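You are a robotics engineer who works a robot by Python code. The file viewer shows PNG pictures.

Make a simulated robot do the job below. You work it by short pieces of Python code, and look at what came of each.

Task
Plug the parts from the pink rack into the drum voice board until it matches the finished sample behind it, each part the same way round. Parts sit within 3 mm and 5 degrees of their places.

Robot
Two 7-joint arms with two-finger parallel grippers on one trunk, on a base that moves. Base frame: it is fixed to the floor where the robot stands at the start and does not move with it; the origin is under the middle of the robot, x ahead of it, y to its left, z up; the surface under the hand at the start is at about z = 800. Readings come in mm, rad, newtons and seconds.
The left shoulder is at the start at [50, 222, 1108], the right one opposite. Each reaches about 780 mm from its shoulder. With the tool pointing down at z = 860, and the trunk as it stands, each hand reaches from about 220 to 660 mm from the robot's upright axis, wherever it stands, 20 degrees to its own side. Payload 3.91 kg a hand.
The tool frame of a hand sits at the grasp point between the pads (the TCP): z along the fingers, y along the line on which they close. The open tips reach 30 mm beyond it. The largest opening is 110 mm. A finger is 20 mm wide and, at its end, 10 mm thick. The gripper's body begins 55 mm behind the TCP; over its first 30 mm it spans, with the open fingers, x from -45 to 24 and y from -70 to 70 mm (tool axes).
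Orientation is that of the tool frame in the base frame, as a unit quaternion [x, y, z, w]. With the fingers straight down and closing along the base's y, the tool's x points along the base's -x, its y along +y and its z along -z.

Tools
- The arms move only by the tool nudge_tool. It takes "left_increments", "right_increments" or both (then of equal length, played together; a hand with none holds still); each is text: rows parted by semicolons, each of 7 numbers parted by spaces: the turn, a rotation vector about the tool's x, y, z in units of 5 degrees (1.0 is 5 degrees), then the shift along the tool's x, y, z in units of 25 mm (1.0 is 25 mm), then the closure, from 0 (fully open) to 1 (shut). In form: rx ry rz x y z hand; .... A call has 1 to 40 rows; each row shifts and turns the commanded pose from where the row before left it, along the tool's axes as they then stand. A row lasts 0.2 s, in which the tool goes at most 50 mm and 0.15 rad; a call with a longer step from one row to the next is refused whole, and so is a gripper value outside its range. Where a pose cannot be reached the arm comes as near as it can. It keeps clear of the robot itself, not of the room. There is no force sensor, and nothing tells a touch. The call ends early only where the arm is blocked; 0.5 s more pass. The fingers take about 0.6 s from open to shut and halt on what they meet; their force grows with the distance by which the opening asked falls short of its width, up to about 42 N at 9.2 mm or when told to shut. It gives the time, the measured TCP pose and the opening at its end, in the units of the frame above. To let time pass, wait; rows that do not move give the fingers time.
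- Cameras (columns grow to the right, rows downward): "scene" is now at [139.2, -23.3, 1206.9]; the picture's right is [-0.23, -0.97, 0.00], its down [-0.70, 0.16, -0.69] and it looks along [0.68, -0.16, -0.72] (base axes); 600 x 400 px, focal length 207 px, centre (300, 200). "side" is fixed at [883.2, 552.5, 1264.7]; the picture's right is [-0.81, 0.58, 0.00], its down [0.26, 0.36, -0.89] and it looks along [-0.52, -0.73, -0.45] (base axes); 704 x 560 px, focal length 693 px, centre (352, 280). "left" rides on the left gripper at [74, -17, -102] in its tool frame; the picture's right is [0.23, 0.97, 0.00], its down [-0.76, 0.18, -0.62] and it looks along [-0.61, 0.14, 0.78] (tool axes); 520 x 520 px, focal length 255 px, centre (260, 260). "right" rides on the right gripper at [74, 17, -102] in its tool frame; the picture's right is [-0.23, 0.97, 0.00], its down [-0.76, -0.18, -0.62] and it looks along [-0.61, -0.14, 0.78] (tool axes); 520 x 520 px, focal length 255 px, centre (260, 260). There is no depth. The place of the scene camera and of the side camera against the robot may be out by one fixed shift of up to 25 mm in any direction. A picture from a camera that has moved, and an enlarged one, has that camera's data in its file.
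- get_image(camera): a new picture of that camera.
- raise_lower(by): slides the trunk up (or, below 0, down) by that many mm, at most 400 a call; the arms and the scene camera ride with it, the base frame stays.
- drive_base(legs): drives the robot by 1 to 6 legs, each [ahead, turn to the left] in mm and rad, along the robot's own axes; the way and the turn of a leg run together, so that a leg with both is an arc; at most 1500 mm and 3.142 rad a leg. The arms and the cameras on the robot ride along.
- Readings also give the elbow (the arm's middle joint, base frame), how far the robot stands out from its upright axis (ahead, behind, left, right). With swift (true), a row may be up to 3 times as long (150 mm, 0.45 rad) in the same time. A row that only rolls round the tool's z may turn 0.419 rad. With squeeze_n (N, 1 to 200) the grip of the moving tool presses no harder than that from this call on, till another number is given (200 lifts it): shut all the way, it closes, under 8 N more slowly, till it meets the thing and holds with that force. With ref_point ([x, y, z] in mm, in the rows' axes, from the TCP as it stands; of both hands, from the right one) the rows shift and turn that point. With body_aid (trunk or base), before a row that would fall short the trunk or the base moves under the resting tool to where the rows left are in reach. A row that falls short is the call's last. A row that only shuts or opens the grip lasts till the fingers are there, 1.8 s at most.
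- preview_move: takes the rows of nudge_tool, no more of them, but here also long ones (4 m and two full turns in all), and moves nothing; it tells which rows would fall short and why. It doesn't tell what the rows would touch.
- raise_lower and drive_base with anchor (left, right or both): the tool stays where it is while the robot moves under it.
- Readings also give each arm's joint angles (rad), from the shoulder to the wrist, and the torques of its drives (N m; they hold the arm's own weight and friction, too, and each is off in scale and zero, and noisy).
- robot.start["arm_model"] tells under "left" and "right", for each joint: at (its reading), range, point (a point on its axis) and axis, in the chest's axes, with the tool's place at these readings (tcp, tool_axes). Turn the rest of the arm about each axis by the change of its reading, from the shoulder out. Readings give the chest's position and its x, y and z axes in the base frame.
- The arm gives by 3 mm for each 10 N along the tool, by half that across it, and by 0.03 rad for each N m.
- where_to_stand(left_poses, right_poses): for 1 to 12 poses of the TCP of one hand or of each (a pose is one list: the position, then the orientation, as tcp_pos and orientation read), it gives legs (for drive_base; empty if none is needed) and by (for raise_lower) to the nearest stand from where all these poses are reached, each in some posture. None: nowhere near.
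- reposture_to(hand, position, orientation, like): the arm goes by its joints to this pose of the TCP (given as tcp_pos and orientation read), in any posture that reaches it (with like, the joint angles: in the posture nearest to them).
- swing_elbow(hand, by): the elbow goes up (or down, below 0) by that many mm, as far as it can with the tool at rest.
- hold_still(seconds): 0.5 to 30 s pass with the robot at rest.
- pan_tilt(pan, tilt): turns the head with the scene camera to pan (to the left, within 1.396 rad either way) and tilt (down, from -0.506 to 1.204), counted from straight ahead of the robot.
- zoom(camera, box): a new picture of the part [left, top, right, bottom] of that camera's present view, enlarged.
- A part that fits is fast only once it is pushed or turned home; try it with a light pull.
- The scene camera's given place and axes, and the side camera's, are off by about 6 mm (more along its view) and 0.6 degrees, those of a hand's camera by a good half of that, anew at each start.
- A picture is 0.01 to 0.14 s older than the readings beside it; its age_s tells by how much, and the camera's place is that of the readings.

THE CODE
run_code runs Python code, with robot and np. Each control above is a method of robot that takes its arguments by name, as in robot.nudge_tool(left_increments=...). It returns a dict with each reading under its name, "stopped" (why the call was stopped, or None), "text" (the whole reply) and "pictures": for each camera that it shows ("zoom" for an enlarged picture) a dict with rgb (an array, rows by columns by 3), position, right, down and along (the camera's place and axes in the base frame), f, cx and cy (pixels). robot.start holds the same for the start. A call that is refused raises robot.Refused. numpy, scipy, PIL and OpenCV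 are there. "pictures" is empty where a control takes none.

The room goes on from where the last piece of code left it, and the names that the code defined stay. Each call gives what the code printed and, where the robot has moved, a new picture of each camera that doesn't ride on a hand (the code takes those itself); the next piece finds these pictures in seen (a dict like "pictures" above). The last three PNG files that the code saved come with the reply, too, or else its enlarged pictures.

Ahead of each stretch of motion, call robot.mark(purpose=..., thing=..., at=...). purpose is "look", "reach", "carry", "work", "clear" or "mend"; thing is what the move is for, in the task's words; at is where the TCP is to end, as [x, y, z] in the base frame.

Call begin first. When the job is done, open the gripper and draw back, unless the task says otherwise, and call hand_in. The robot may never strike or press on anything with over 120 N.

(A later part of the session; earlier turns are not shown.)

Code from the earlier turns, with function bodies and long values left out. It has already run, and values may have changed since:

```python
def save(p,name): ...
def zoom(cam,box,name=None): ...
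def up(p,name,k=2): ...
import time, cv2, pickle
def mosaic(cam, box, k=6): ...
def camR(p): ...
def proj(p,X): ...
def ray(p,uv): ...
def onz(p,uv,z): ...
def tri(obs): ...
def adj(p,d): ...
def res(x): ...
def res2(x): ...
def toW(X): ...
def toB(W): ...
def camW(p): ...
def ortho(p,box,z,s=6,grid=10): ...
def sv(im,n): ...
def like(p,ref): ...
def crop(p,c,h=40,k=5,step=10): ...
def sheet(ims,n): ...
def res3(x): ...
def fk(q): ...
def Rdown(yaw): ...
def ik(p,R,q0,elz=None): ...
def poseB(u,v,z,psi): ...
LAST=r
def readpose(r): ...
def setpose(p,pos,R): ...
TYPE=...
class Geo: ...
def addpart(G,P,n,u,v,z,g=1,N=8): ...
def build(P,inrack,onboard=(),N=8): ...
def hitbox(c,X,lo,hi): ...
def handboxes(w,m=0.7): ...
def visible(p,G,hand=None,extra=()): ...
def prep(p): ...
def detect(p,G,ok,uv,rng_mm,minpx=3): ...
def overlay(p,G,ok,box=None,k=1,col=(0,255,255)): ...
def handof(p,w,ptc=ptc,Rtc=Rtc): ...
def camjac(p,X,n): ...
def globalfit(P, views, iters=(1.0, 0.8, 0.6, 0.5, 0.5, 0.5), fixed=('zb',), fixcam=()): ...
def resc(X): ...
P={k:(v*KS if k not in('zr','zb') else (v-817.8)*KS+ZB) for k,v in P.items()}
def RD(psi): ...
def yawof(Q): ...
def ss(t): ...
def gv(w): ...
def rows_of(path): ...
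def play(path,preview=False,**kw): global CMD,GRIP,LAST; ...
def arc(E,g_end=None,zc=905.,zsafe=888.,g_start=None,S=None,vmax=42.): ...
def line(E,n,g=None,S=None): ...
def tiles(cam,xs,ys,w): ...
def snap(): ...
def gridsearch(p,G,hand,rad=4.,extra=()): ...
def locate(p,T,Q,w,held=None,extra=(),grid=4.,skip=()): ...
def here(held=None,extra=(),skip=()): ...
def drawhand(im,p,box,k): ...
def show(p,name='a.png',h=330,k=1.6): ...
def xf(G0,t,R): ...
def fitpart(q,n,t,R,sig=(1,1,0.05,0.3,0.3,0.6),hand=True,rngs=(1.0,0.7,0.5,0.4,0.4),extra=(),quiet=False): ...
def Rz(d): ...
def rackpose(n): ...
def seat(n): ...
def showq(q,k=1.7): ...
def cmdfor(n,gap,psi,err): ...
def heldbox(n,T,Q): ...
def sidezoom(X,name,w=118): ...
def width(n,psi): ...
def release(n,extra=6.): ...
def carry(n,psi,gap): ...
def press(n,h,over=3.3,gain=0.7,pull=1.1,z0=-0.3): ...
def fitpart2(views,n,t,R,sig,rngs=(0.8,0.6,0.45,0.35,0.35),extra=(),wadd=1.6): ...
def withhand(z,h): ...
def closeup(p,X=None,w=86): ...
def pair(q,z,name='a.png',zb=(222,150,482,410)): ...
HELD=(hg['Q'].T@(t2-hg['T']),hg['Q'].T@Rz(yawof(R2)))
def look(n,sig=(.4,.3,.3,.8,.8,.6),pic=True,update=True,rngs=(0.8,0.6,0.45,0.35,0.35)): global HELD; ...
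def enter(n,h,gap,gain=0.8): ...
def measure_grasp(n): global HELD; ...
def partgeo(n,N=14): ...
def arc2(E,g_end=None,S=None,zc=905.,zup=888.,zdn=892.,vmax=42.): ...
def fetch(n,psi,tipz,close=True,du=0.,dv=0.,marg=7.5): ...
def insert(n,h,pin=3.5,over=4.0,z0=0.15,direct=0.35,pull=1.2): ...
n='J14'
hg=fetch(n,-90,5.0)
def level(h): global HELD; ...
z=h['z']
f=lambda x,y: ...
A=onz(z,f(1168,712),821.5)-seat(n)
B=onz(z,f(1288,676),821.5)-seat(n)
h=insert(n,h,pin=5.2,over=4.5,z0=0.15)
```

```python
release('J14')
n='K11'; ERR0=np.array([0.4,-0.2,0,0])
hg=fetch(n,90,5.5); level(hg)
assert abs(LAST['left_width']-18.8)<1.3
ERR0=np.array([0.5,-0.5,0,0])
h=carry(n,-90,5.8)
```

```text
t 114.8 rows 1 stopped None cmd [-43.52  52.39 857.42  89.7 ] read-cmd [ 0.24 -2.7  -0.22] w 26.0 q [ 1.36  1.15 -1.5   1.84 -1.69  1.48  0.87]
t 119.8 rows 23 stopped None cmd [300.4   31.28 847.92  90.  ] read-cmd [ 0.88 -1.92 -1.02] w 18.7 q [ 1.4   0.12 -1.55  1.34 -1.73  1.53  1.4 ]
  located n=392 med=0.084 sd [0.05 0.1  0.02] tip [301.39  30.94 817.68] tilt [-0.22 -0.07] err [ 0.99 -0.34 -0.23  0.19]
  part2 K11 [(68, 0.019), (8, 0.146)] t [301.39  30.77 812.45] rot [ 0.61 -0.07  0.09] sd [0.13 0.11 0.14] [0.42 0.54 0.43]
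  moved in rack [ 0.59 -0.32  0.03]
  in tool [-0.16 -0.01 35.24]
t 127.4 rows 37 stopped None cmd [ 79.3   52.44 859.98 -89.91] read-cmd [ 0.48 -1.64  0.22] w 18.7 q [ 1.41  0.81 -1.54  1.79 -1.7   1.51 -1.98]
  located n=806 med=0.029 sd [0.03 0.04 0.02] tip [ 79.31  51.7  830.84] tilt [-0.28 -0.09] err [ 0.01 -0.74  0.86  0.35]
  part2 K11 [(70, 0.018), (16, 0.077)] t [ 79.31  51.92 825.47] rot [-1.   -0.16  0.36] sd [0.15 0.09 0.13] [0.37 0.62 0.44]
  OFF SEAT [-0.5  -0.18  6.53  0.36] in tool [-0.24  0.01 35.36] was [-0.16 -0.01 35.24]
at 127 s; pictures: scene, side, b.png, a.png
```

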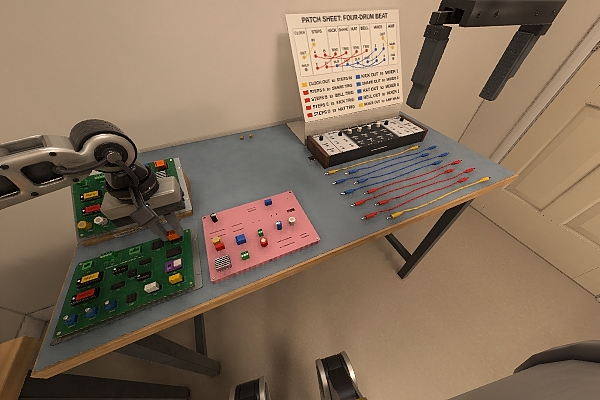

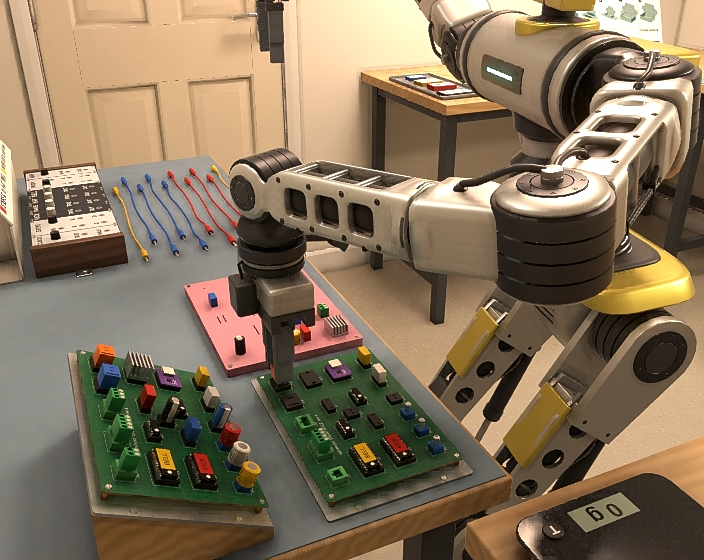

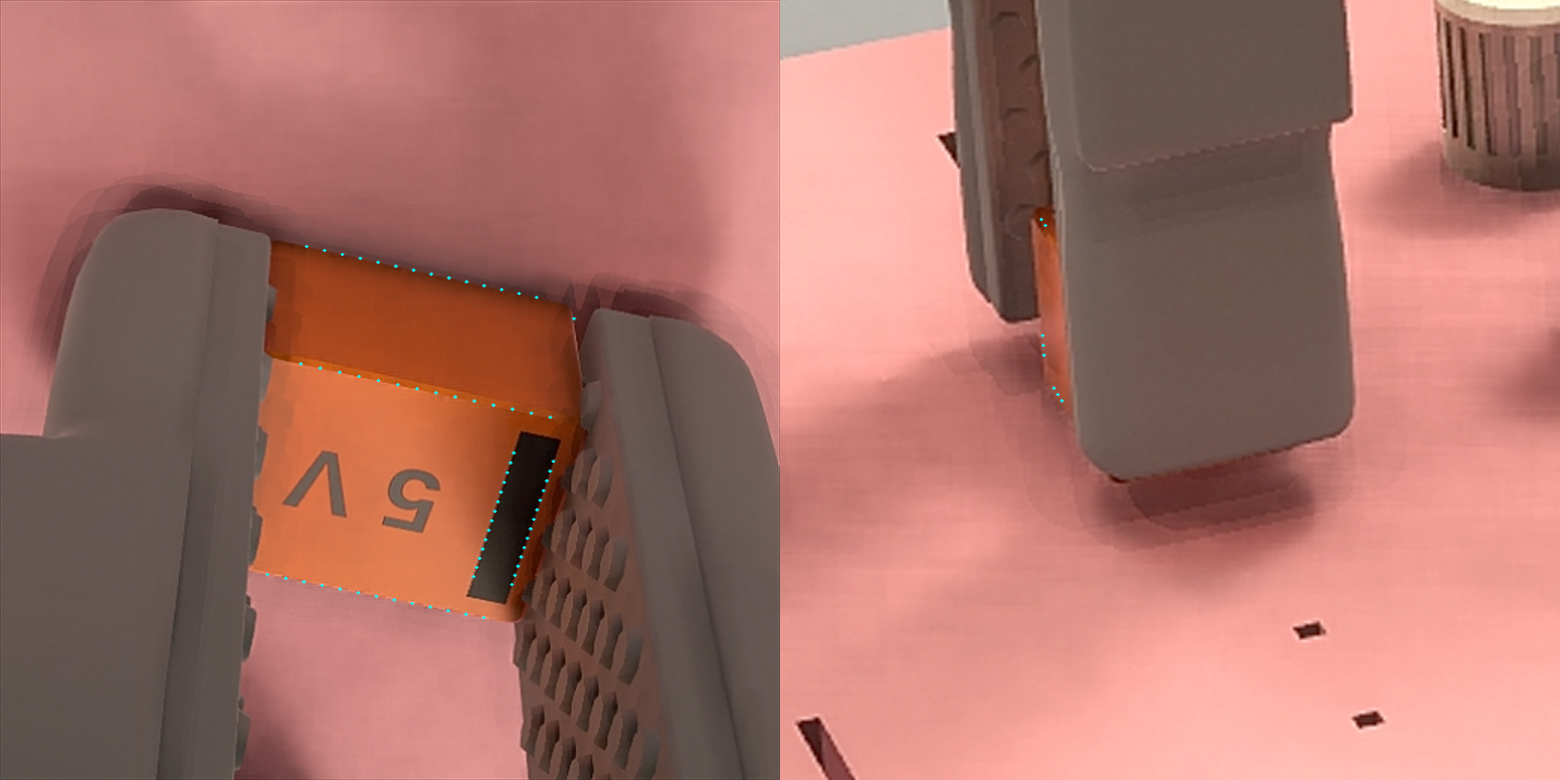

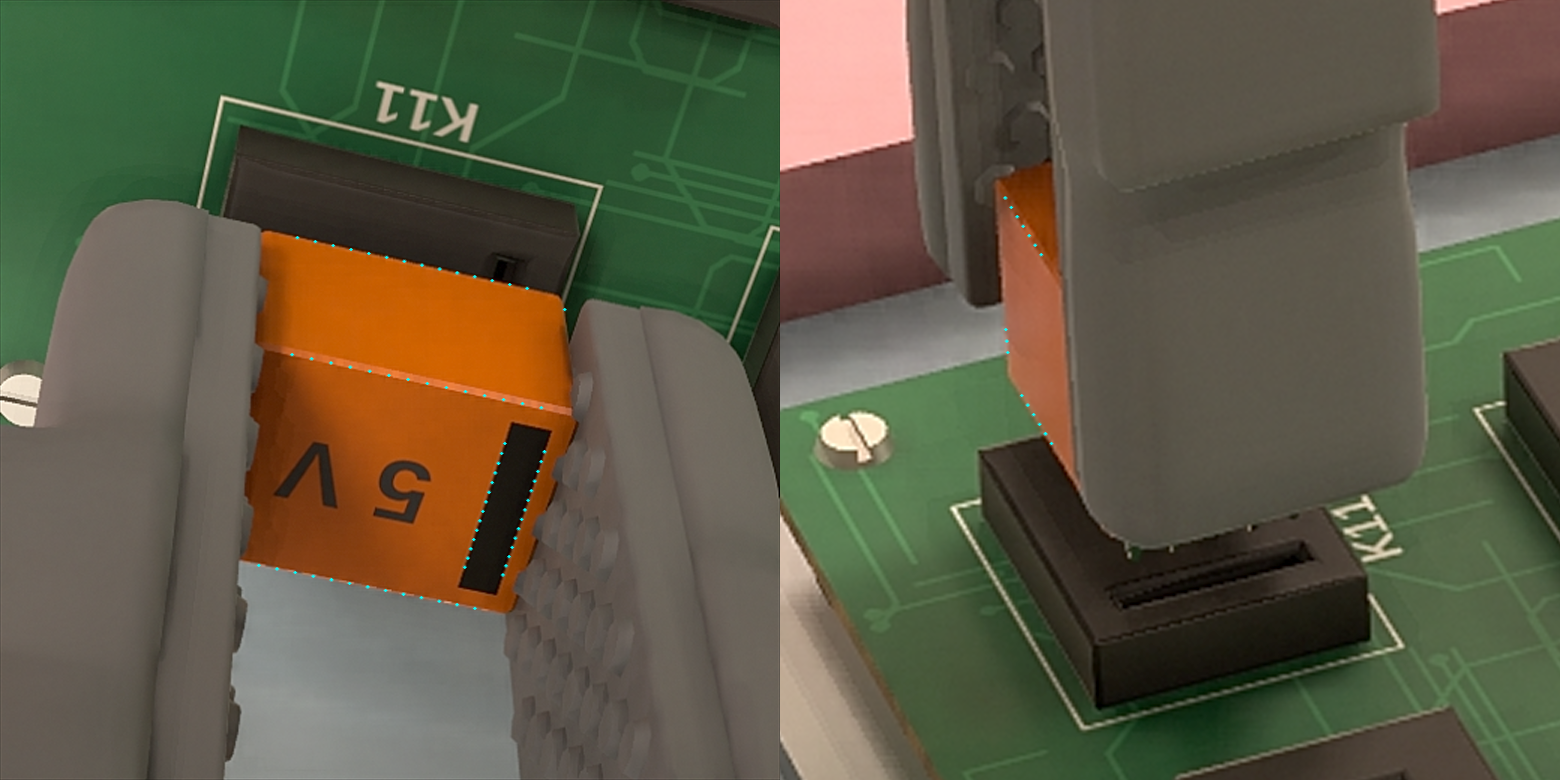

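```python
h=insert(n,h,pin=3.5,over=4.2,z0=0.0)
```

```text
t 128.5 rows 4 stopped None cmd [ 79.58  52.53 855.45 -90.11] read-cmd [ 0.65 -0.93 -1.45] w 18.7 q [ 1.4   0.81 -1.55  1.79 -1.7   1.5  -1.99]
  located n=786 med=0.029 sd [0.03 0.04 0.02] tip [ 79.81  52.12 825.59] tilt [-0.37 -0.05] err [ 0.23 -0.41  0.15  0.06]
  part2 K11 [(70, 0.019), (10, 0.038)] t [ 79.82  52.28 820.24] rot [-1.33 -0.19 -0.15] sd [0.15 0.09 0.15] [0.4  0.63 0.44]
  OFF SEAT [ 0.01  0.19  1.29 -0.15] in tool [-0.2  -0.01 35.36] was [-0.24  0.01 35.36]
t 130.4 rows 8 stopped None cmd [ 79.57  52.44 855.35 -90.03] read-cmd [-0.18 -1.73 -2.65] w 18.7 q [ 1.4   0.81 -1.55  1.79 -1.71  1.5  -1.98]
  located n=749 med=0.029 sd [0.03 0.04 0.02] tip [ 79.77  51.84 824.38] tilt [-0.13  0.05] err [ 0.2  -0.6  -0.97 -0.04]
  part2 K11 [(70, 0.018), (15, 0.077)] t [ 79.76  52.08 818.93] rot [-1.07 -0.11 -0.16] sd [0.15 0.09 0.14] [0.39 0.63 0.44]
  OFF SEAT [-0.05 -0.01 -0.01 -0.16] in tool [-0.25  0.   35.45] was [-0.2  -0.01 35.36]
at 130 s; pictures: scene, side, a.png
```

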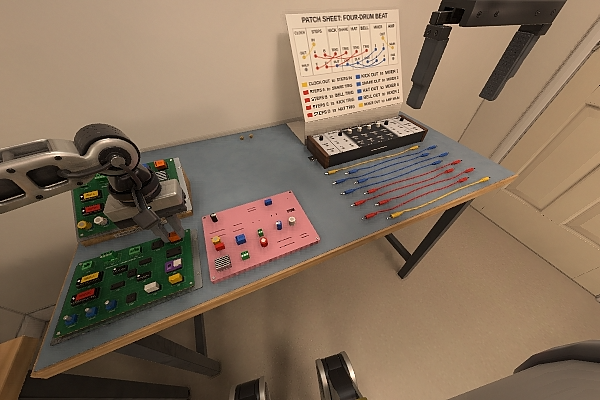

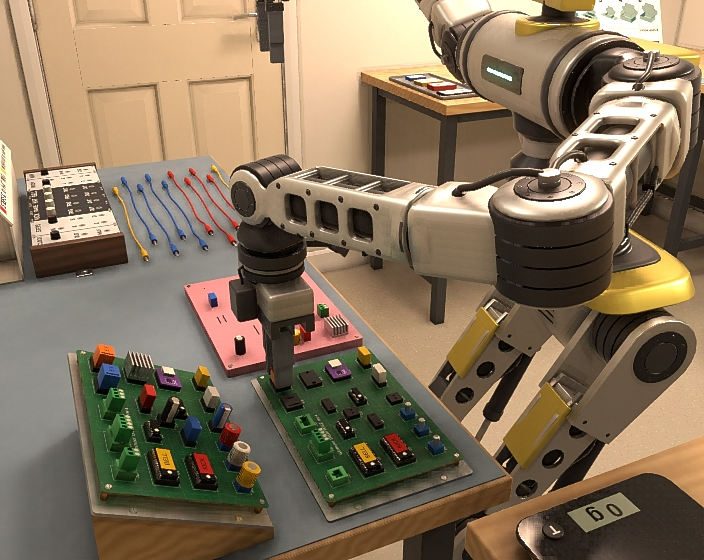

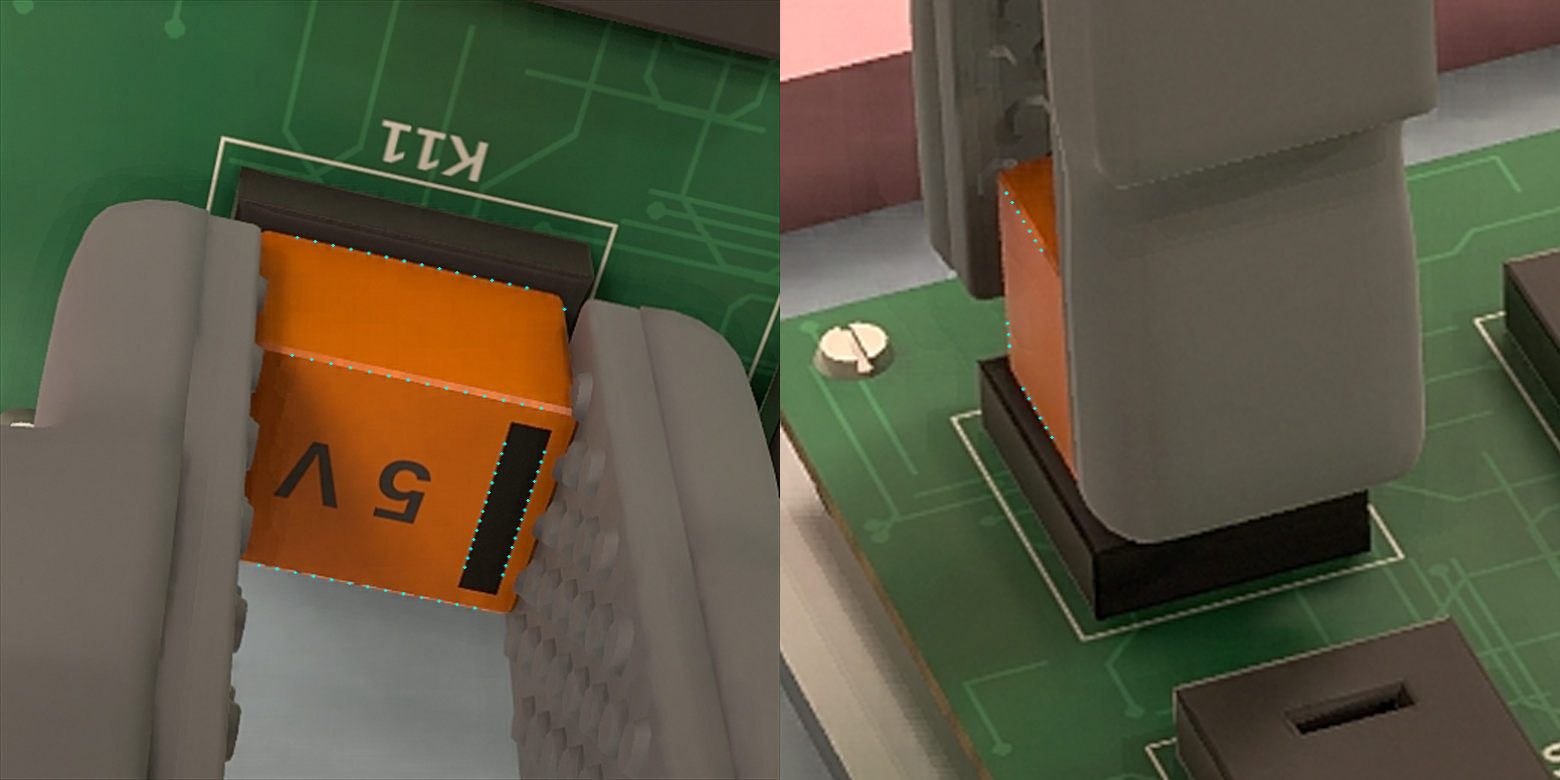

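```python
_pg2=partgeo
def partgeo(n,N=14):
    t=TYPE[n]; o='p.'+n
    if t not in('ecap','knob'): return _pg2(n,N)
    G=Geo(); addpart(G,P,n,0,0,0,1,N)
    if t=='ecap':
        hh=P['ecap.h']
        for g in(-1,1):
            G.seg((-3.2,g*2.65,hh),(-5.4,g*2.65,hh),5,(0,0,1),(0,0,1),o)
            nn=(-.9,g*.42,0); G.seg((-5.75,g*2.65,2),(-5.75,g*2.65,hh-2),N,nn,nn,o)
    return G.done()
release('K11')
n='C17'; ERR0=np.array([0.4,-0.3,0,0])
hg=fetch(n,-90,8.0)
```

```text
t 131.2 rows 1 stopped None cmd [ 79.57  52.44 855.35 -90.03] read-cmd [ 0.73 -0.72 -0.55] w 25.8 q [ 1.4   0.81 -1.55  1.79 -1.71  1.5  -1.98]
t 134.4 rows 14 stopped None cmd [165.37  73.45 850.42 -90.  ] read-cmd [-0.75 -2.38 -0.12] w 11.3 q [ 1.41  0.52 -1.56  1.56 -1.71  1.5  -1.92]
  located n=299 med=0.033 sd [0.04 0.07 0.03] tip [165.25  72.56 821.03] tilt [ 0.1  -0.06] err [-0.12 -0.89  0.61  0.13]
  part2 C17 [(47, 0.019), (5, 0.421)] t [165.2   73.12 812.46] rot [-0.16 -0.13 -0.  ] sd [0.14 0.14 0.14] [0.39 0.43 0.6 ]
  moved in rack [-0.57 -0.03  0.04]
  in tool [-0.54  0.06 38.57]
at 134 s; pictures: scene, side, b.png
```

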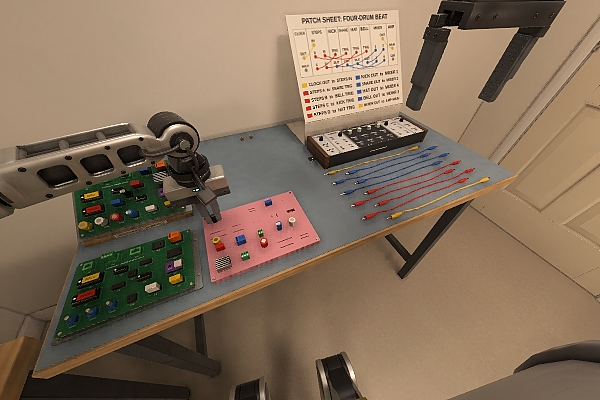

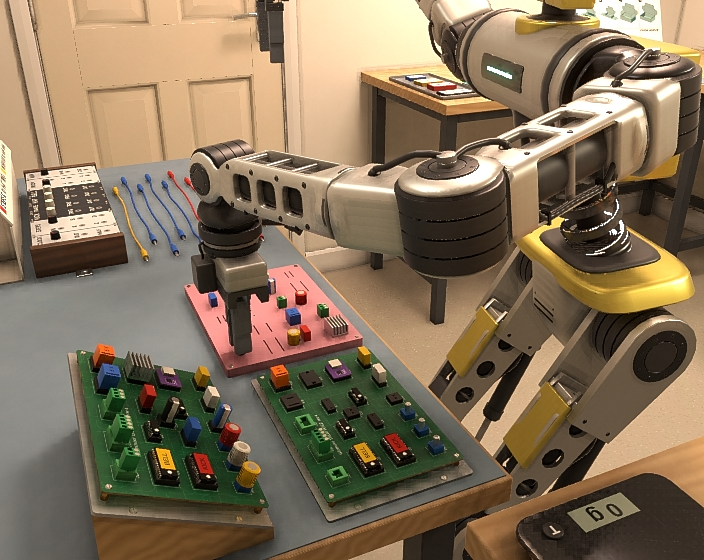

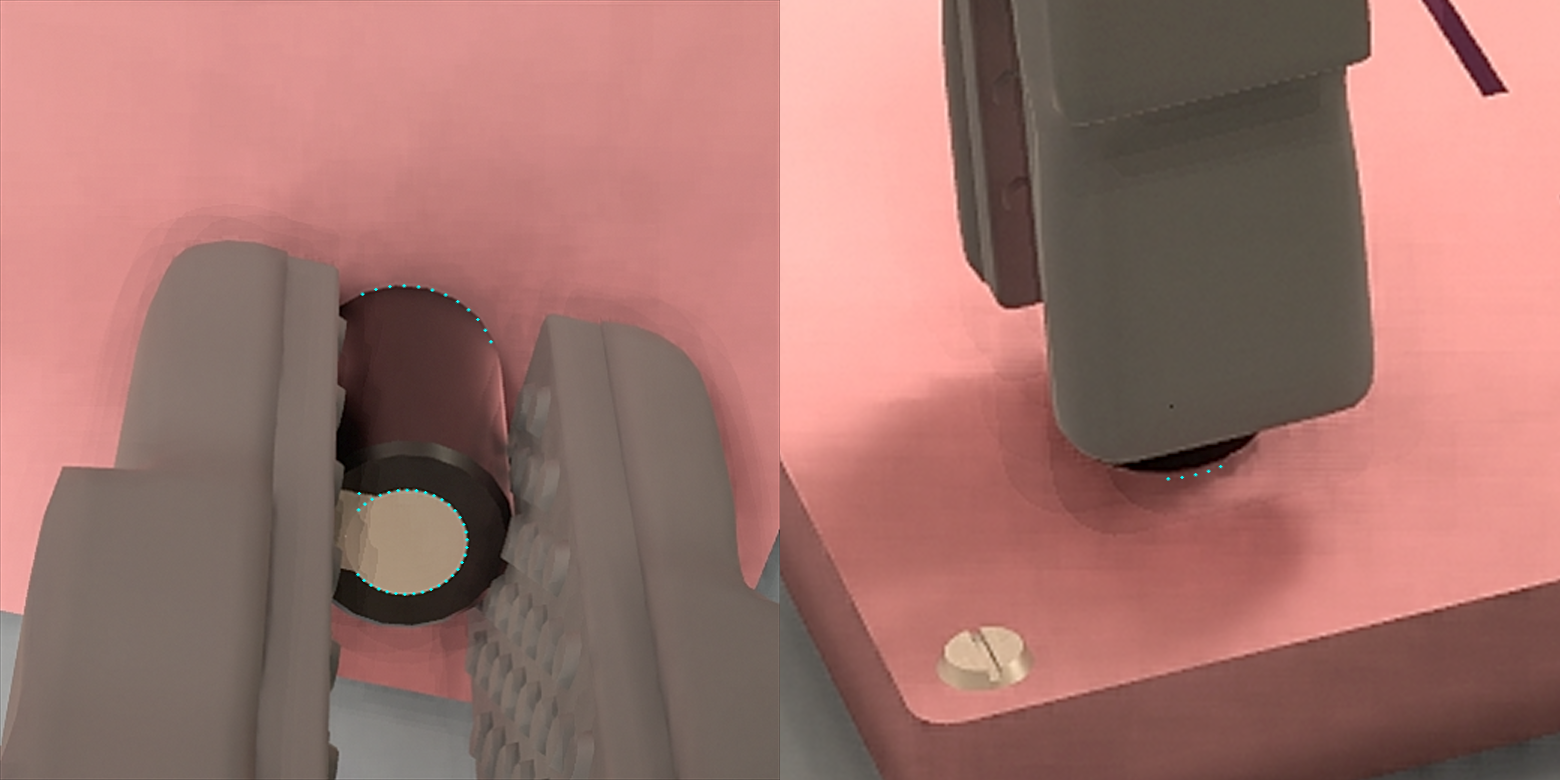

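```python
def topview(h,n,s=45):
    t=h['T']+h['Q']@HELD[0]; q=h['q']; im=ortho(q,(t[0]-8,t[1]-8,t[0]+8,t[1]+8),t[2]+P[TYPE[n]+'.h'],s=s,grid=0)
    im=np.clip(255*(im/255.)**0.7,0,255).astype(np.uint8); c=8*s
    for v in(-2.65,0,2.65): cv2.line(im,(0,int(c+v*s)),(16*s,int(c+v*s)),(0,255,255),1)
    cv2.line(im,(c,0),(c,16*s),(0,255,255),1); return im
im0=topview(hg,n); level(hg)
ERR0=np.array([0.3,-0.6,0.3,0])
h=carry(n,90,5.8); sv(np.hstack([im0,topview(h,n)]),'b.png')
```

```text
t 142.0 rows 37 stopped None cmd [ -2.52   2.22 863.03  90.13] read-cmd [ 0.65 -1.59 -0.13] w 11.3 q [ 1.38  1.14 -1.54  2.07 -1.71  1.49  1.11]
  located n=889 med=0.051 sd [0.03 0.04 0.02] tip [ -2.57   0.86 834.13] tilt [-0.16  0.23] err [-0.05 -1.35  1.1   0.12]
  part2 C17 [(44, 0.014)] t [ -2.45   0.32 825.58] rot [0.1  0.06 0.11] sd [0.19 0.17 0.27] [0.42 0.53 0.6 ]
  OFF SEAT [-0.29 -0.75  6.62  0.11] in tool [-0.51  0.15 38.55] was [-0.54  0.06 38.57]
at 142 s; pictures: scene, side, a.png, b.png
```

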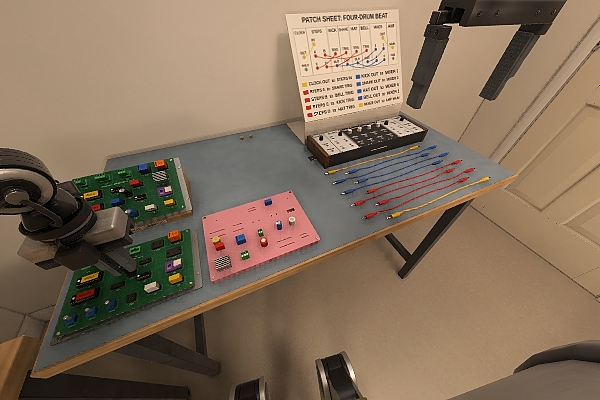

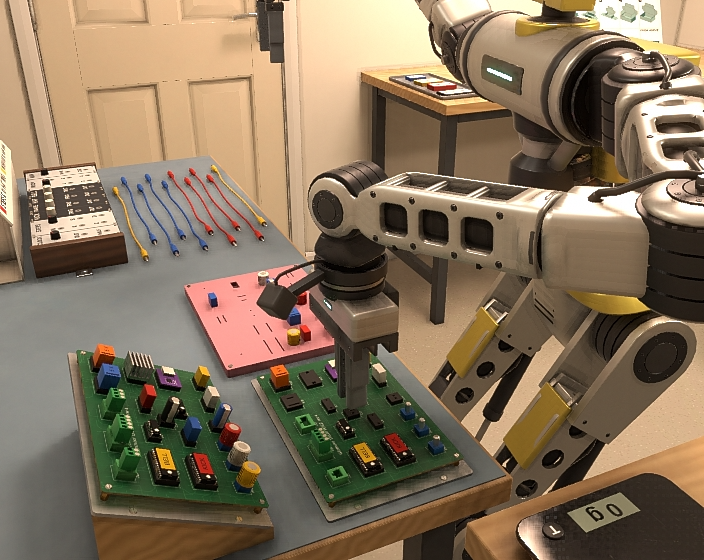

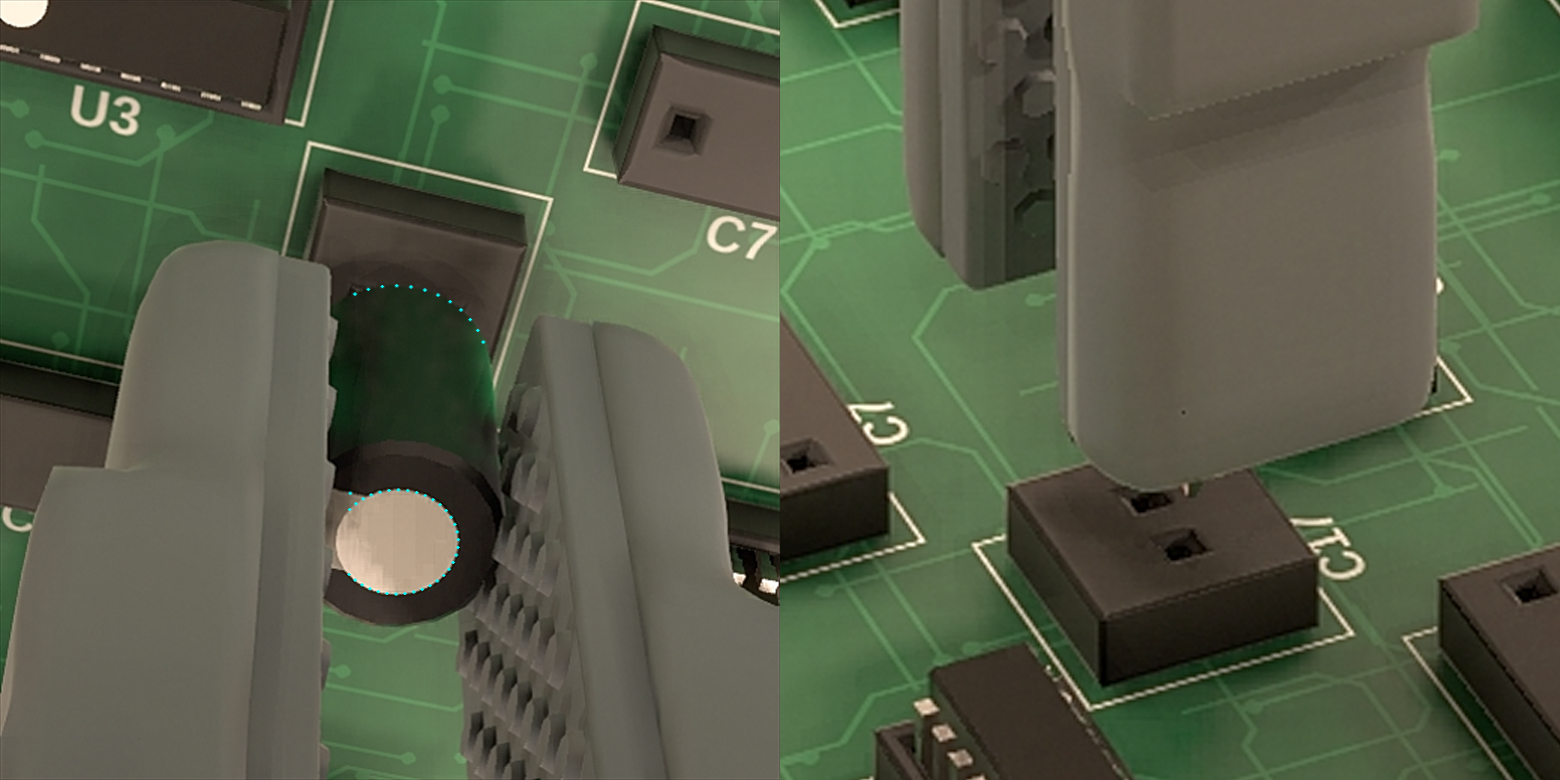

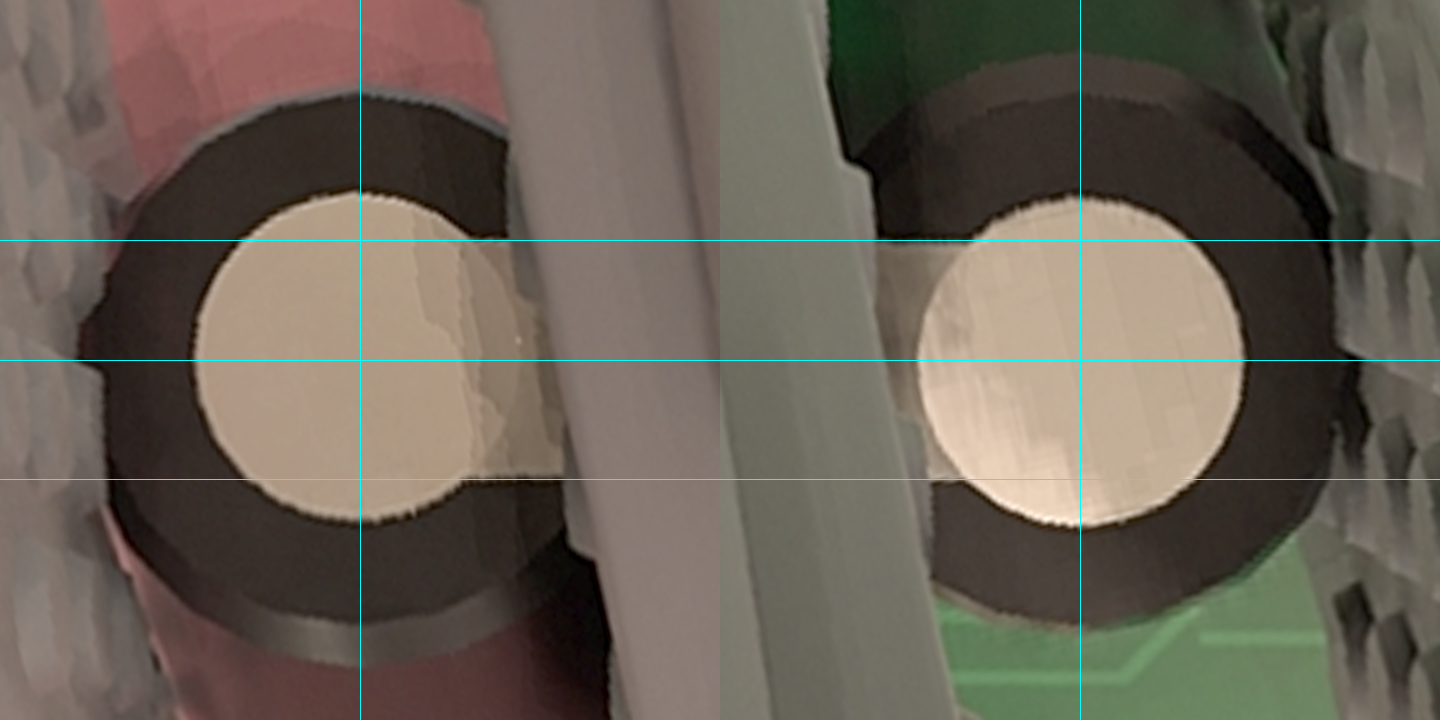

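```python
z=h['z']; uv=proj(z,h['t']+[-2.5,0,-3.5])[0]; print('expected pin tip in the composite',(uv[0]-222)*3+780,(uv[1]-150)*3)
if abs((uv[0]-222)*3+780-1186)<7: h=insert(n,h,pin=3.5,over=4.0,z0=0.0)
```

```text
expected pin tip in the composite 1193.8190353845657 501.6206247878802
at 142 s; pictures: none, as the robot has not moved
```

```python
im=crop(z,uv+[0,4],h=30,k=14,step=1000)
x0,y0=int(uv[0])-30,int(uv[1]+4)-30
for X in [h['t']+[-2.5,0,-3.5],h['t']+[-2.5,0,-2.5],seat(n)+[-2.5,0,0],seat(n)+[2.5,0,0]]:
    p=(proj(z,X)[0]-(x0,y0))*14; cv2.drawMarker(im,(int(p[0]),int(p[1])),(0,255,255),0,10,1)
sv(im,'a.png')
```

```text
at 142 s; pictures: a.png
```

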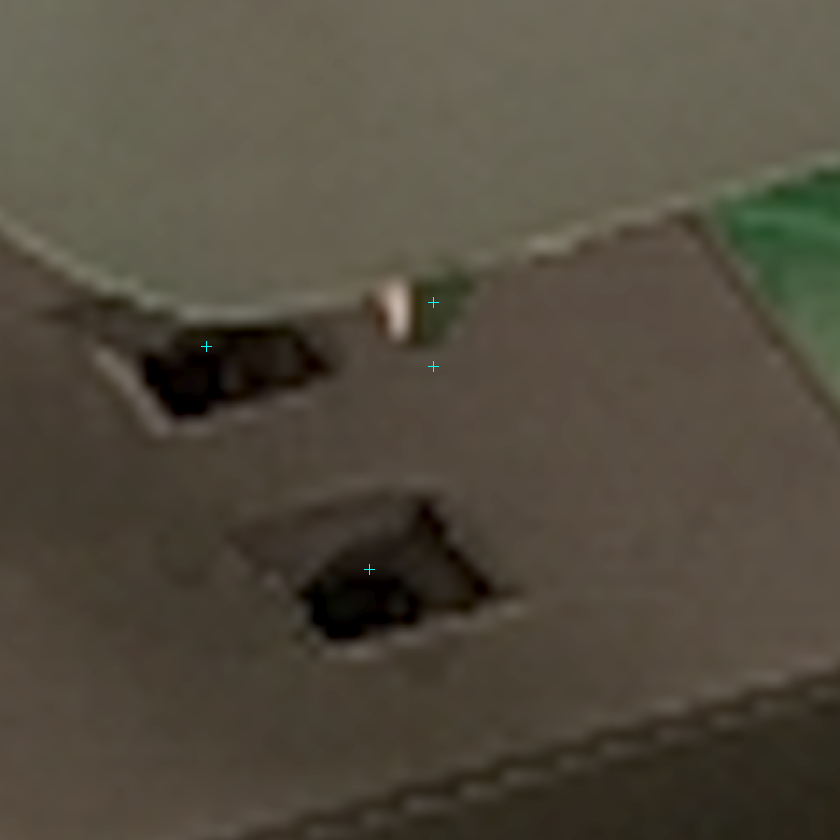

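```python
h=insert(n,h,pin=3.5,over=4.0,z0=0.0)
```

```text
t 143.1 rows 4 stopped None cmd [ -2.36   2.63 858.41  90.07] read-cmd [-1.85 -1.07  0.59] w 11.3 q [ 1.37  1.14 -1.54  2.06 -1.72  1.48  1.11]
  located n=862 med=0.050 sd [0.03 0.04 0.02] tip [ -2.28   1.84 829.48] tilt [-0.17  0.24] err [ 0.09 -0.78  1.07  0.16]
  part2 C17 [(47, 0.015)] t [ -2.14   1.32 820.94] rot [0.14 0.01 0.09] sd [0.18 0.16 0.27] [0.39 0.5  0.6 ]
  OFF SEAT [0.02 0.25 1.98 0.09] in tool [-0.5   0.17 38.54] was [-0.51  0.15 38.55]
t 144.9 rows 8 stopped None cmd [ -2.37   2.5  857.63  90.02] read-cmd [ 0.82 -0.99 -0.53] w 11.3 q [ 1.36  1.14 -1.54  2.06 -1.72  1.48  1.11]
  located n=840 med=0.052 sd [0.03 0.04 0.02] tip [ -2.16   1.53 827.2 ] tilt [-0.19  0.21] err [ 0.21 -0.97 -0.43  0.18]
  part2 C17 [(44, 0.014)] t [ -2.02   1.05 818.67] rot [ 0.21 -0.04  0.06] sd [0.19 0.17 0.27] [0.42 0.52 0.6 ]
  OFF SEAT [ 0.15 -0.02 -0.29  0.06] in tool [-0.45  0.17 38.53] was [-0.5   0.17 38.54]
at 145 s; pictures: scene, side, a.png
```

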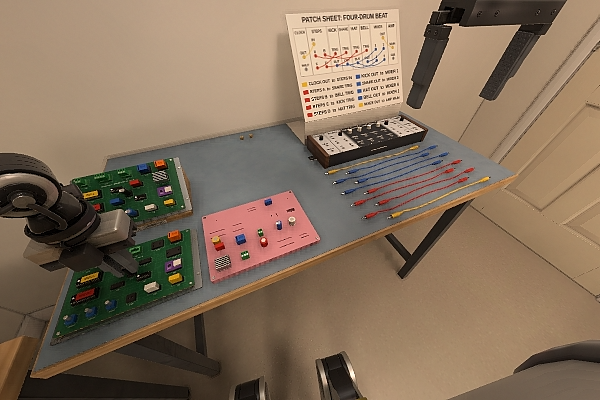

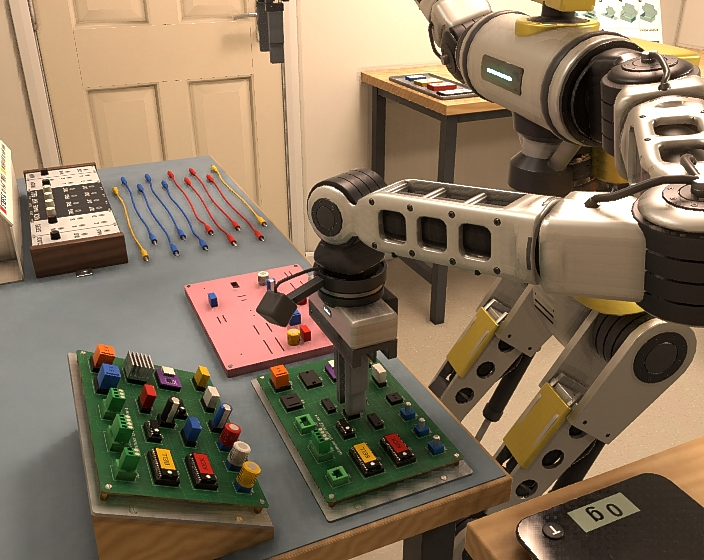

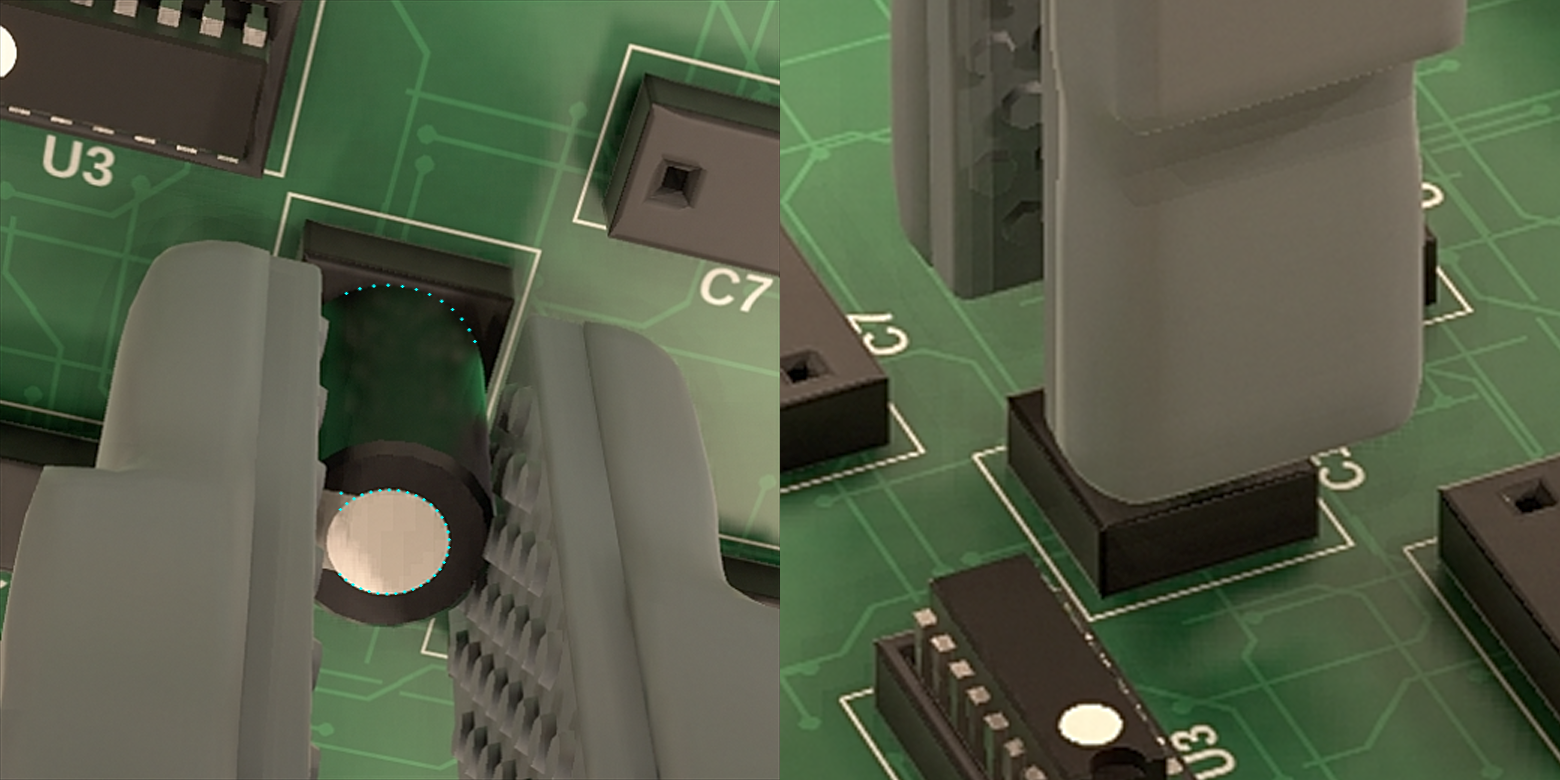

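```python
release('C17')
n='J13'; ERR0=np.array([0.45,-0.4,0.1,0])
hg=fetch(n,90,5.0); level(hg)
assert abs(LAST['left_width']-9.0)<1.3
ERR0=np.array([0.25,-0.9,0.5,0])
h=carry(n,90,7.0)
```

```text
t 145.5 rows 1 stopped None cmd [ -2.37   2.5  857.63  90.02] read-cmd [ 0.84 -2.01  0.47] w 18.4 q [ 1.37  1.14 -1.54  2.06 -1.72  1.48  1.11]
t 149.8 rows 20 stopped None cmd [255.31 -10.52 847.32  90.  ] read-cmd [ 1.55 -2.27 -1.42] w 9.1 q [ 1.38  0.29 -1.57  1.67 -1.76  1.53  1.56]
  located n=539 med=0.091 sd [0.04 0.05 0.02] tip [256.17 -11.48 817.43] tilt [-0.04  0.13] err [ 0.86 -0.97  0.12  0.29]
  part2 J13 [(49, 0.053)] t [256.22 -10.78 812.41] rot [0.39 0.36 0.14] sd [0.14 0.12 0.15] [0.5  0.6  0.57]
  moved in rack [ 0.45  0.14 -0.  ]
  in tool [ 0.71  0.06 35.02]
t 154.6 rows 23 stopped None cmd [-84.47  52.3  862.81  90.15] read-cmd [ 0.21 -2.63  0.49] w 9.1 q [ 1.37  1.25 -1.49  1.83 -1.66  1.48  0.76]
  located n=433 med=0.027 sd [0.06 0.08 0.07] tip [-84.08  51.72 833.47] tilt [-0.04 -0.02] err [ 0.4  -0.58  0.66  0.09]
  part2 J13 [(47, 0.044)] t [-83.97  52.44 828.43] rot [0.49 0.   0.21] sd [0.19 0.16 0.26] [0.5  0.71 0.56]
  OFF SEAT [0.2  0.33 7.14 0.21] in tool [ 0.73  0.11 35.04] was [ 0.71  0.06 35.02]
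at 155 s; pictures: scene, side, b.png, a.png
```

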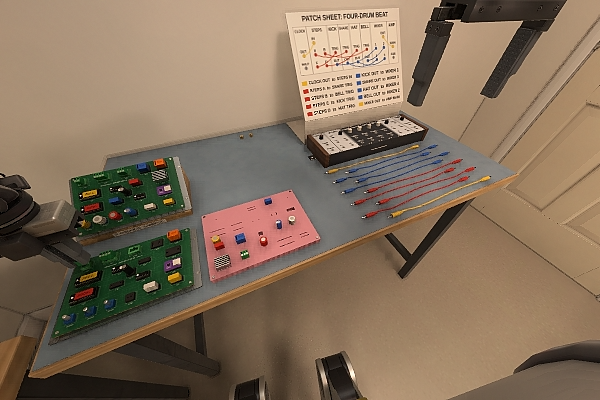

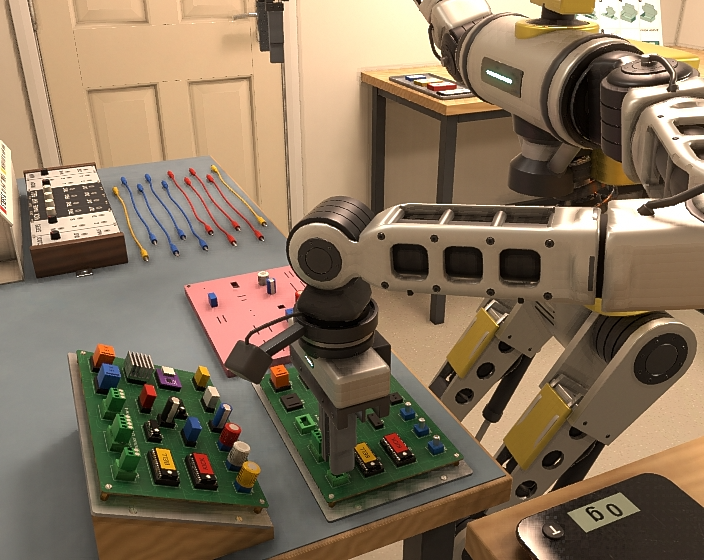

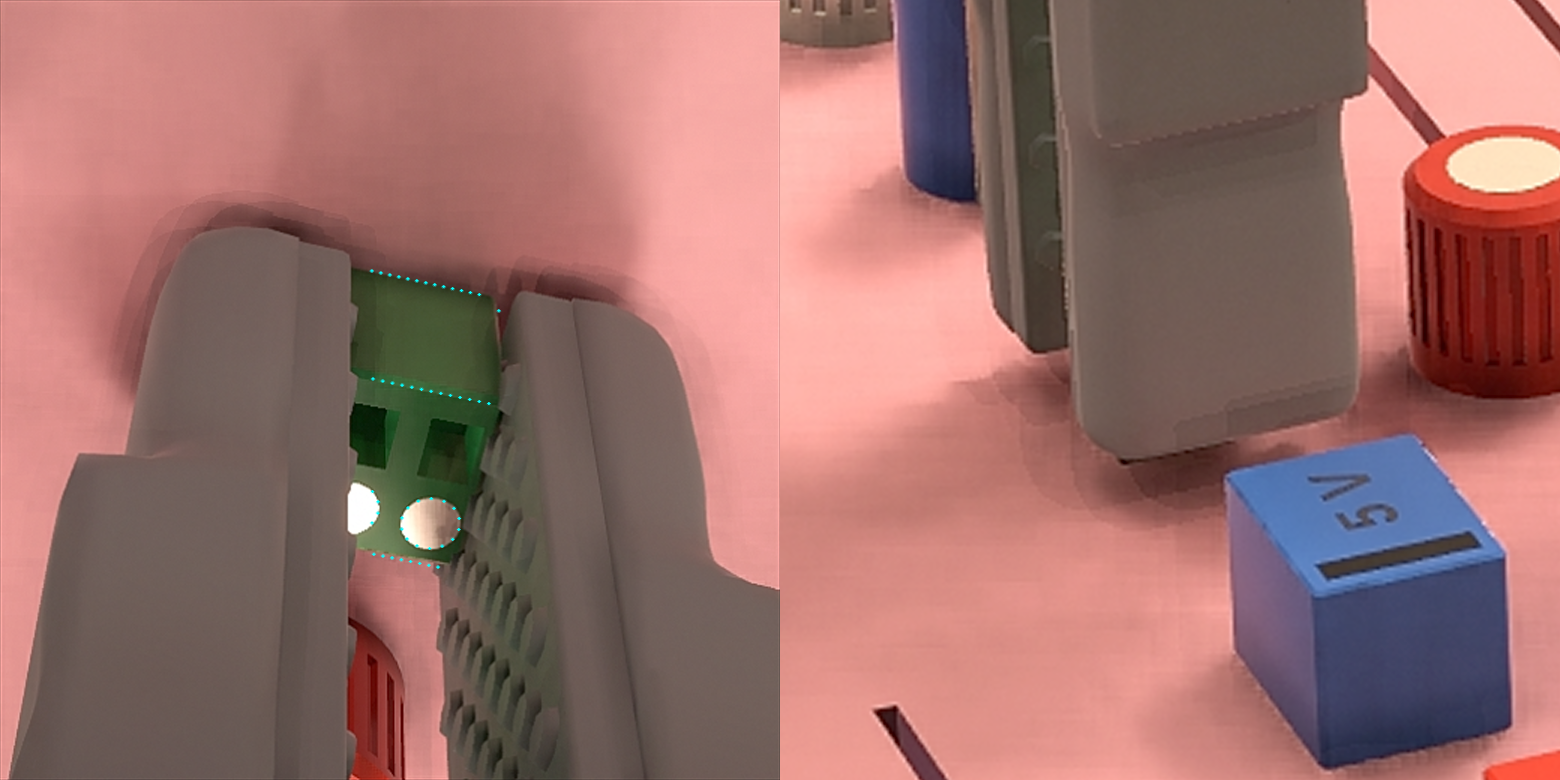

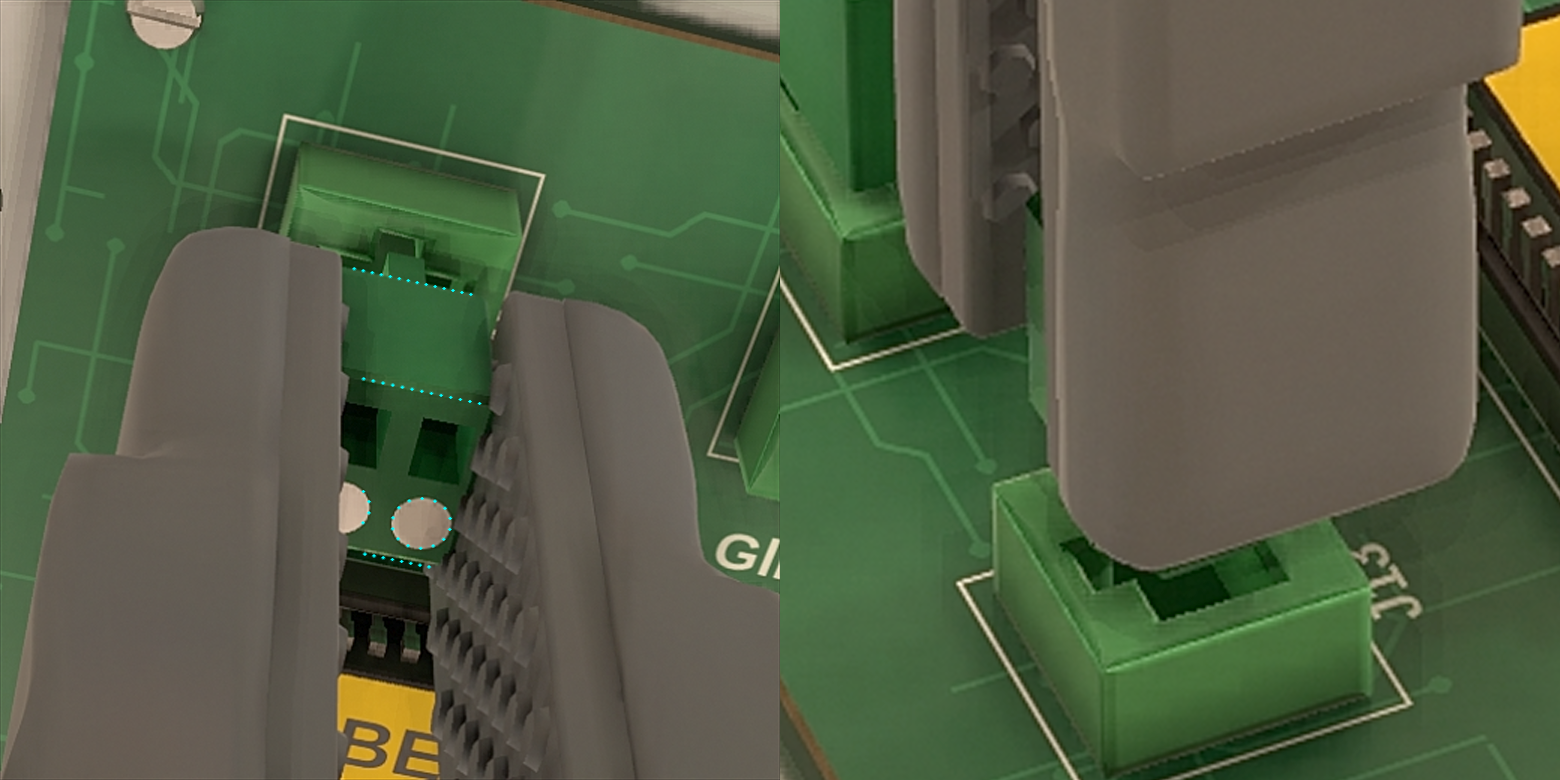

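```python
h=insert(n,h,pin=5.2,over=4.5,z0=0.05,direct=0.2)
```

```text
t 155.6 rows 4 stopped None cmd [-84.58  52.11 859.37  90.03] read-cmd [ 0.94 -2.   -1.87] w 9.1 q [ 1.36  1.25 -1.5   1.83 -1.67  1.47  0.76]
  located n=430 med=0.027 sd [0.06 0.08 0.08] tip [-84.14  51.19 828.8 ] tilt [-0.01 -0.  ] err [ 0.44 -0.92 -0.57  0.2 ]
  part2 J13 [(49, 0.034)] t [-84.04  51.93 823.73] rot [0.75 0.09 0.3 ] sd [0.19 0.15 0.26] [0.47 0.71 0.56]
  OFF SEAT [ 0.13 -0.18  2.44  0.3 ] in tool [ 0.74  0.1  35.07] was [ 0.73  0.11 35.04]
t 157.7 rows 9 stopped None cmd [-84.64  52.2  858.18  89.88] read-cmd [ 0.31 -1.73 -3.28] w 9.1 q [ 1.35  1.24 -1.5   1.82 -1.67  1.46  0.76]
  located n=416 med=0.029 sd [0.06 0.08 0.08] tip [-84.28  51.42 826.45] tilt [-0.02 -0.04] err [ 0.36 -0.78 -1.73  0.3 ]
  part2 J13 [(47, 0.033)] t [-84.18  52.16 821.35] rot [0.87 0.09 0.29] sd [0.19 0.16 0.26] [0.48 0.71 0.57]
  OFF SEAT [-0.02  0.06  0.06  0.29] in tool [ 0.74  0.1  35.1 ] was [ 0.74  0.1  35.07]
at 158 s; pictures: scene, side, a.png
```

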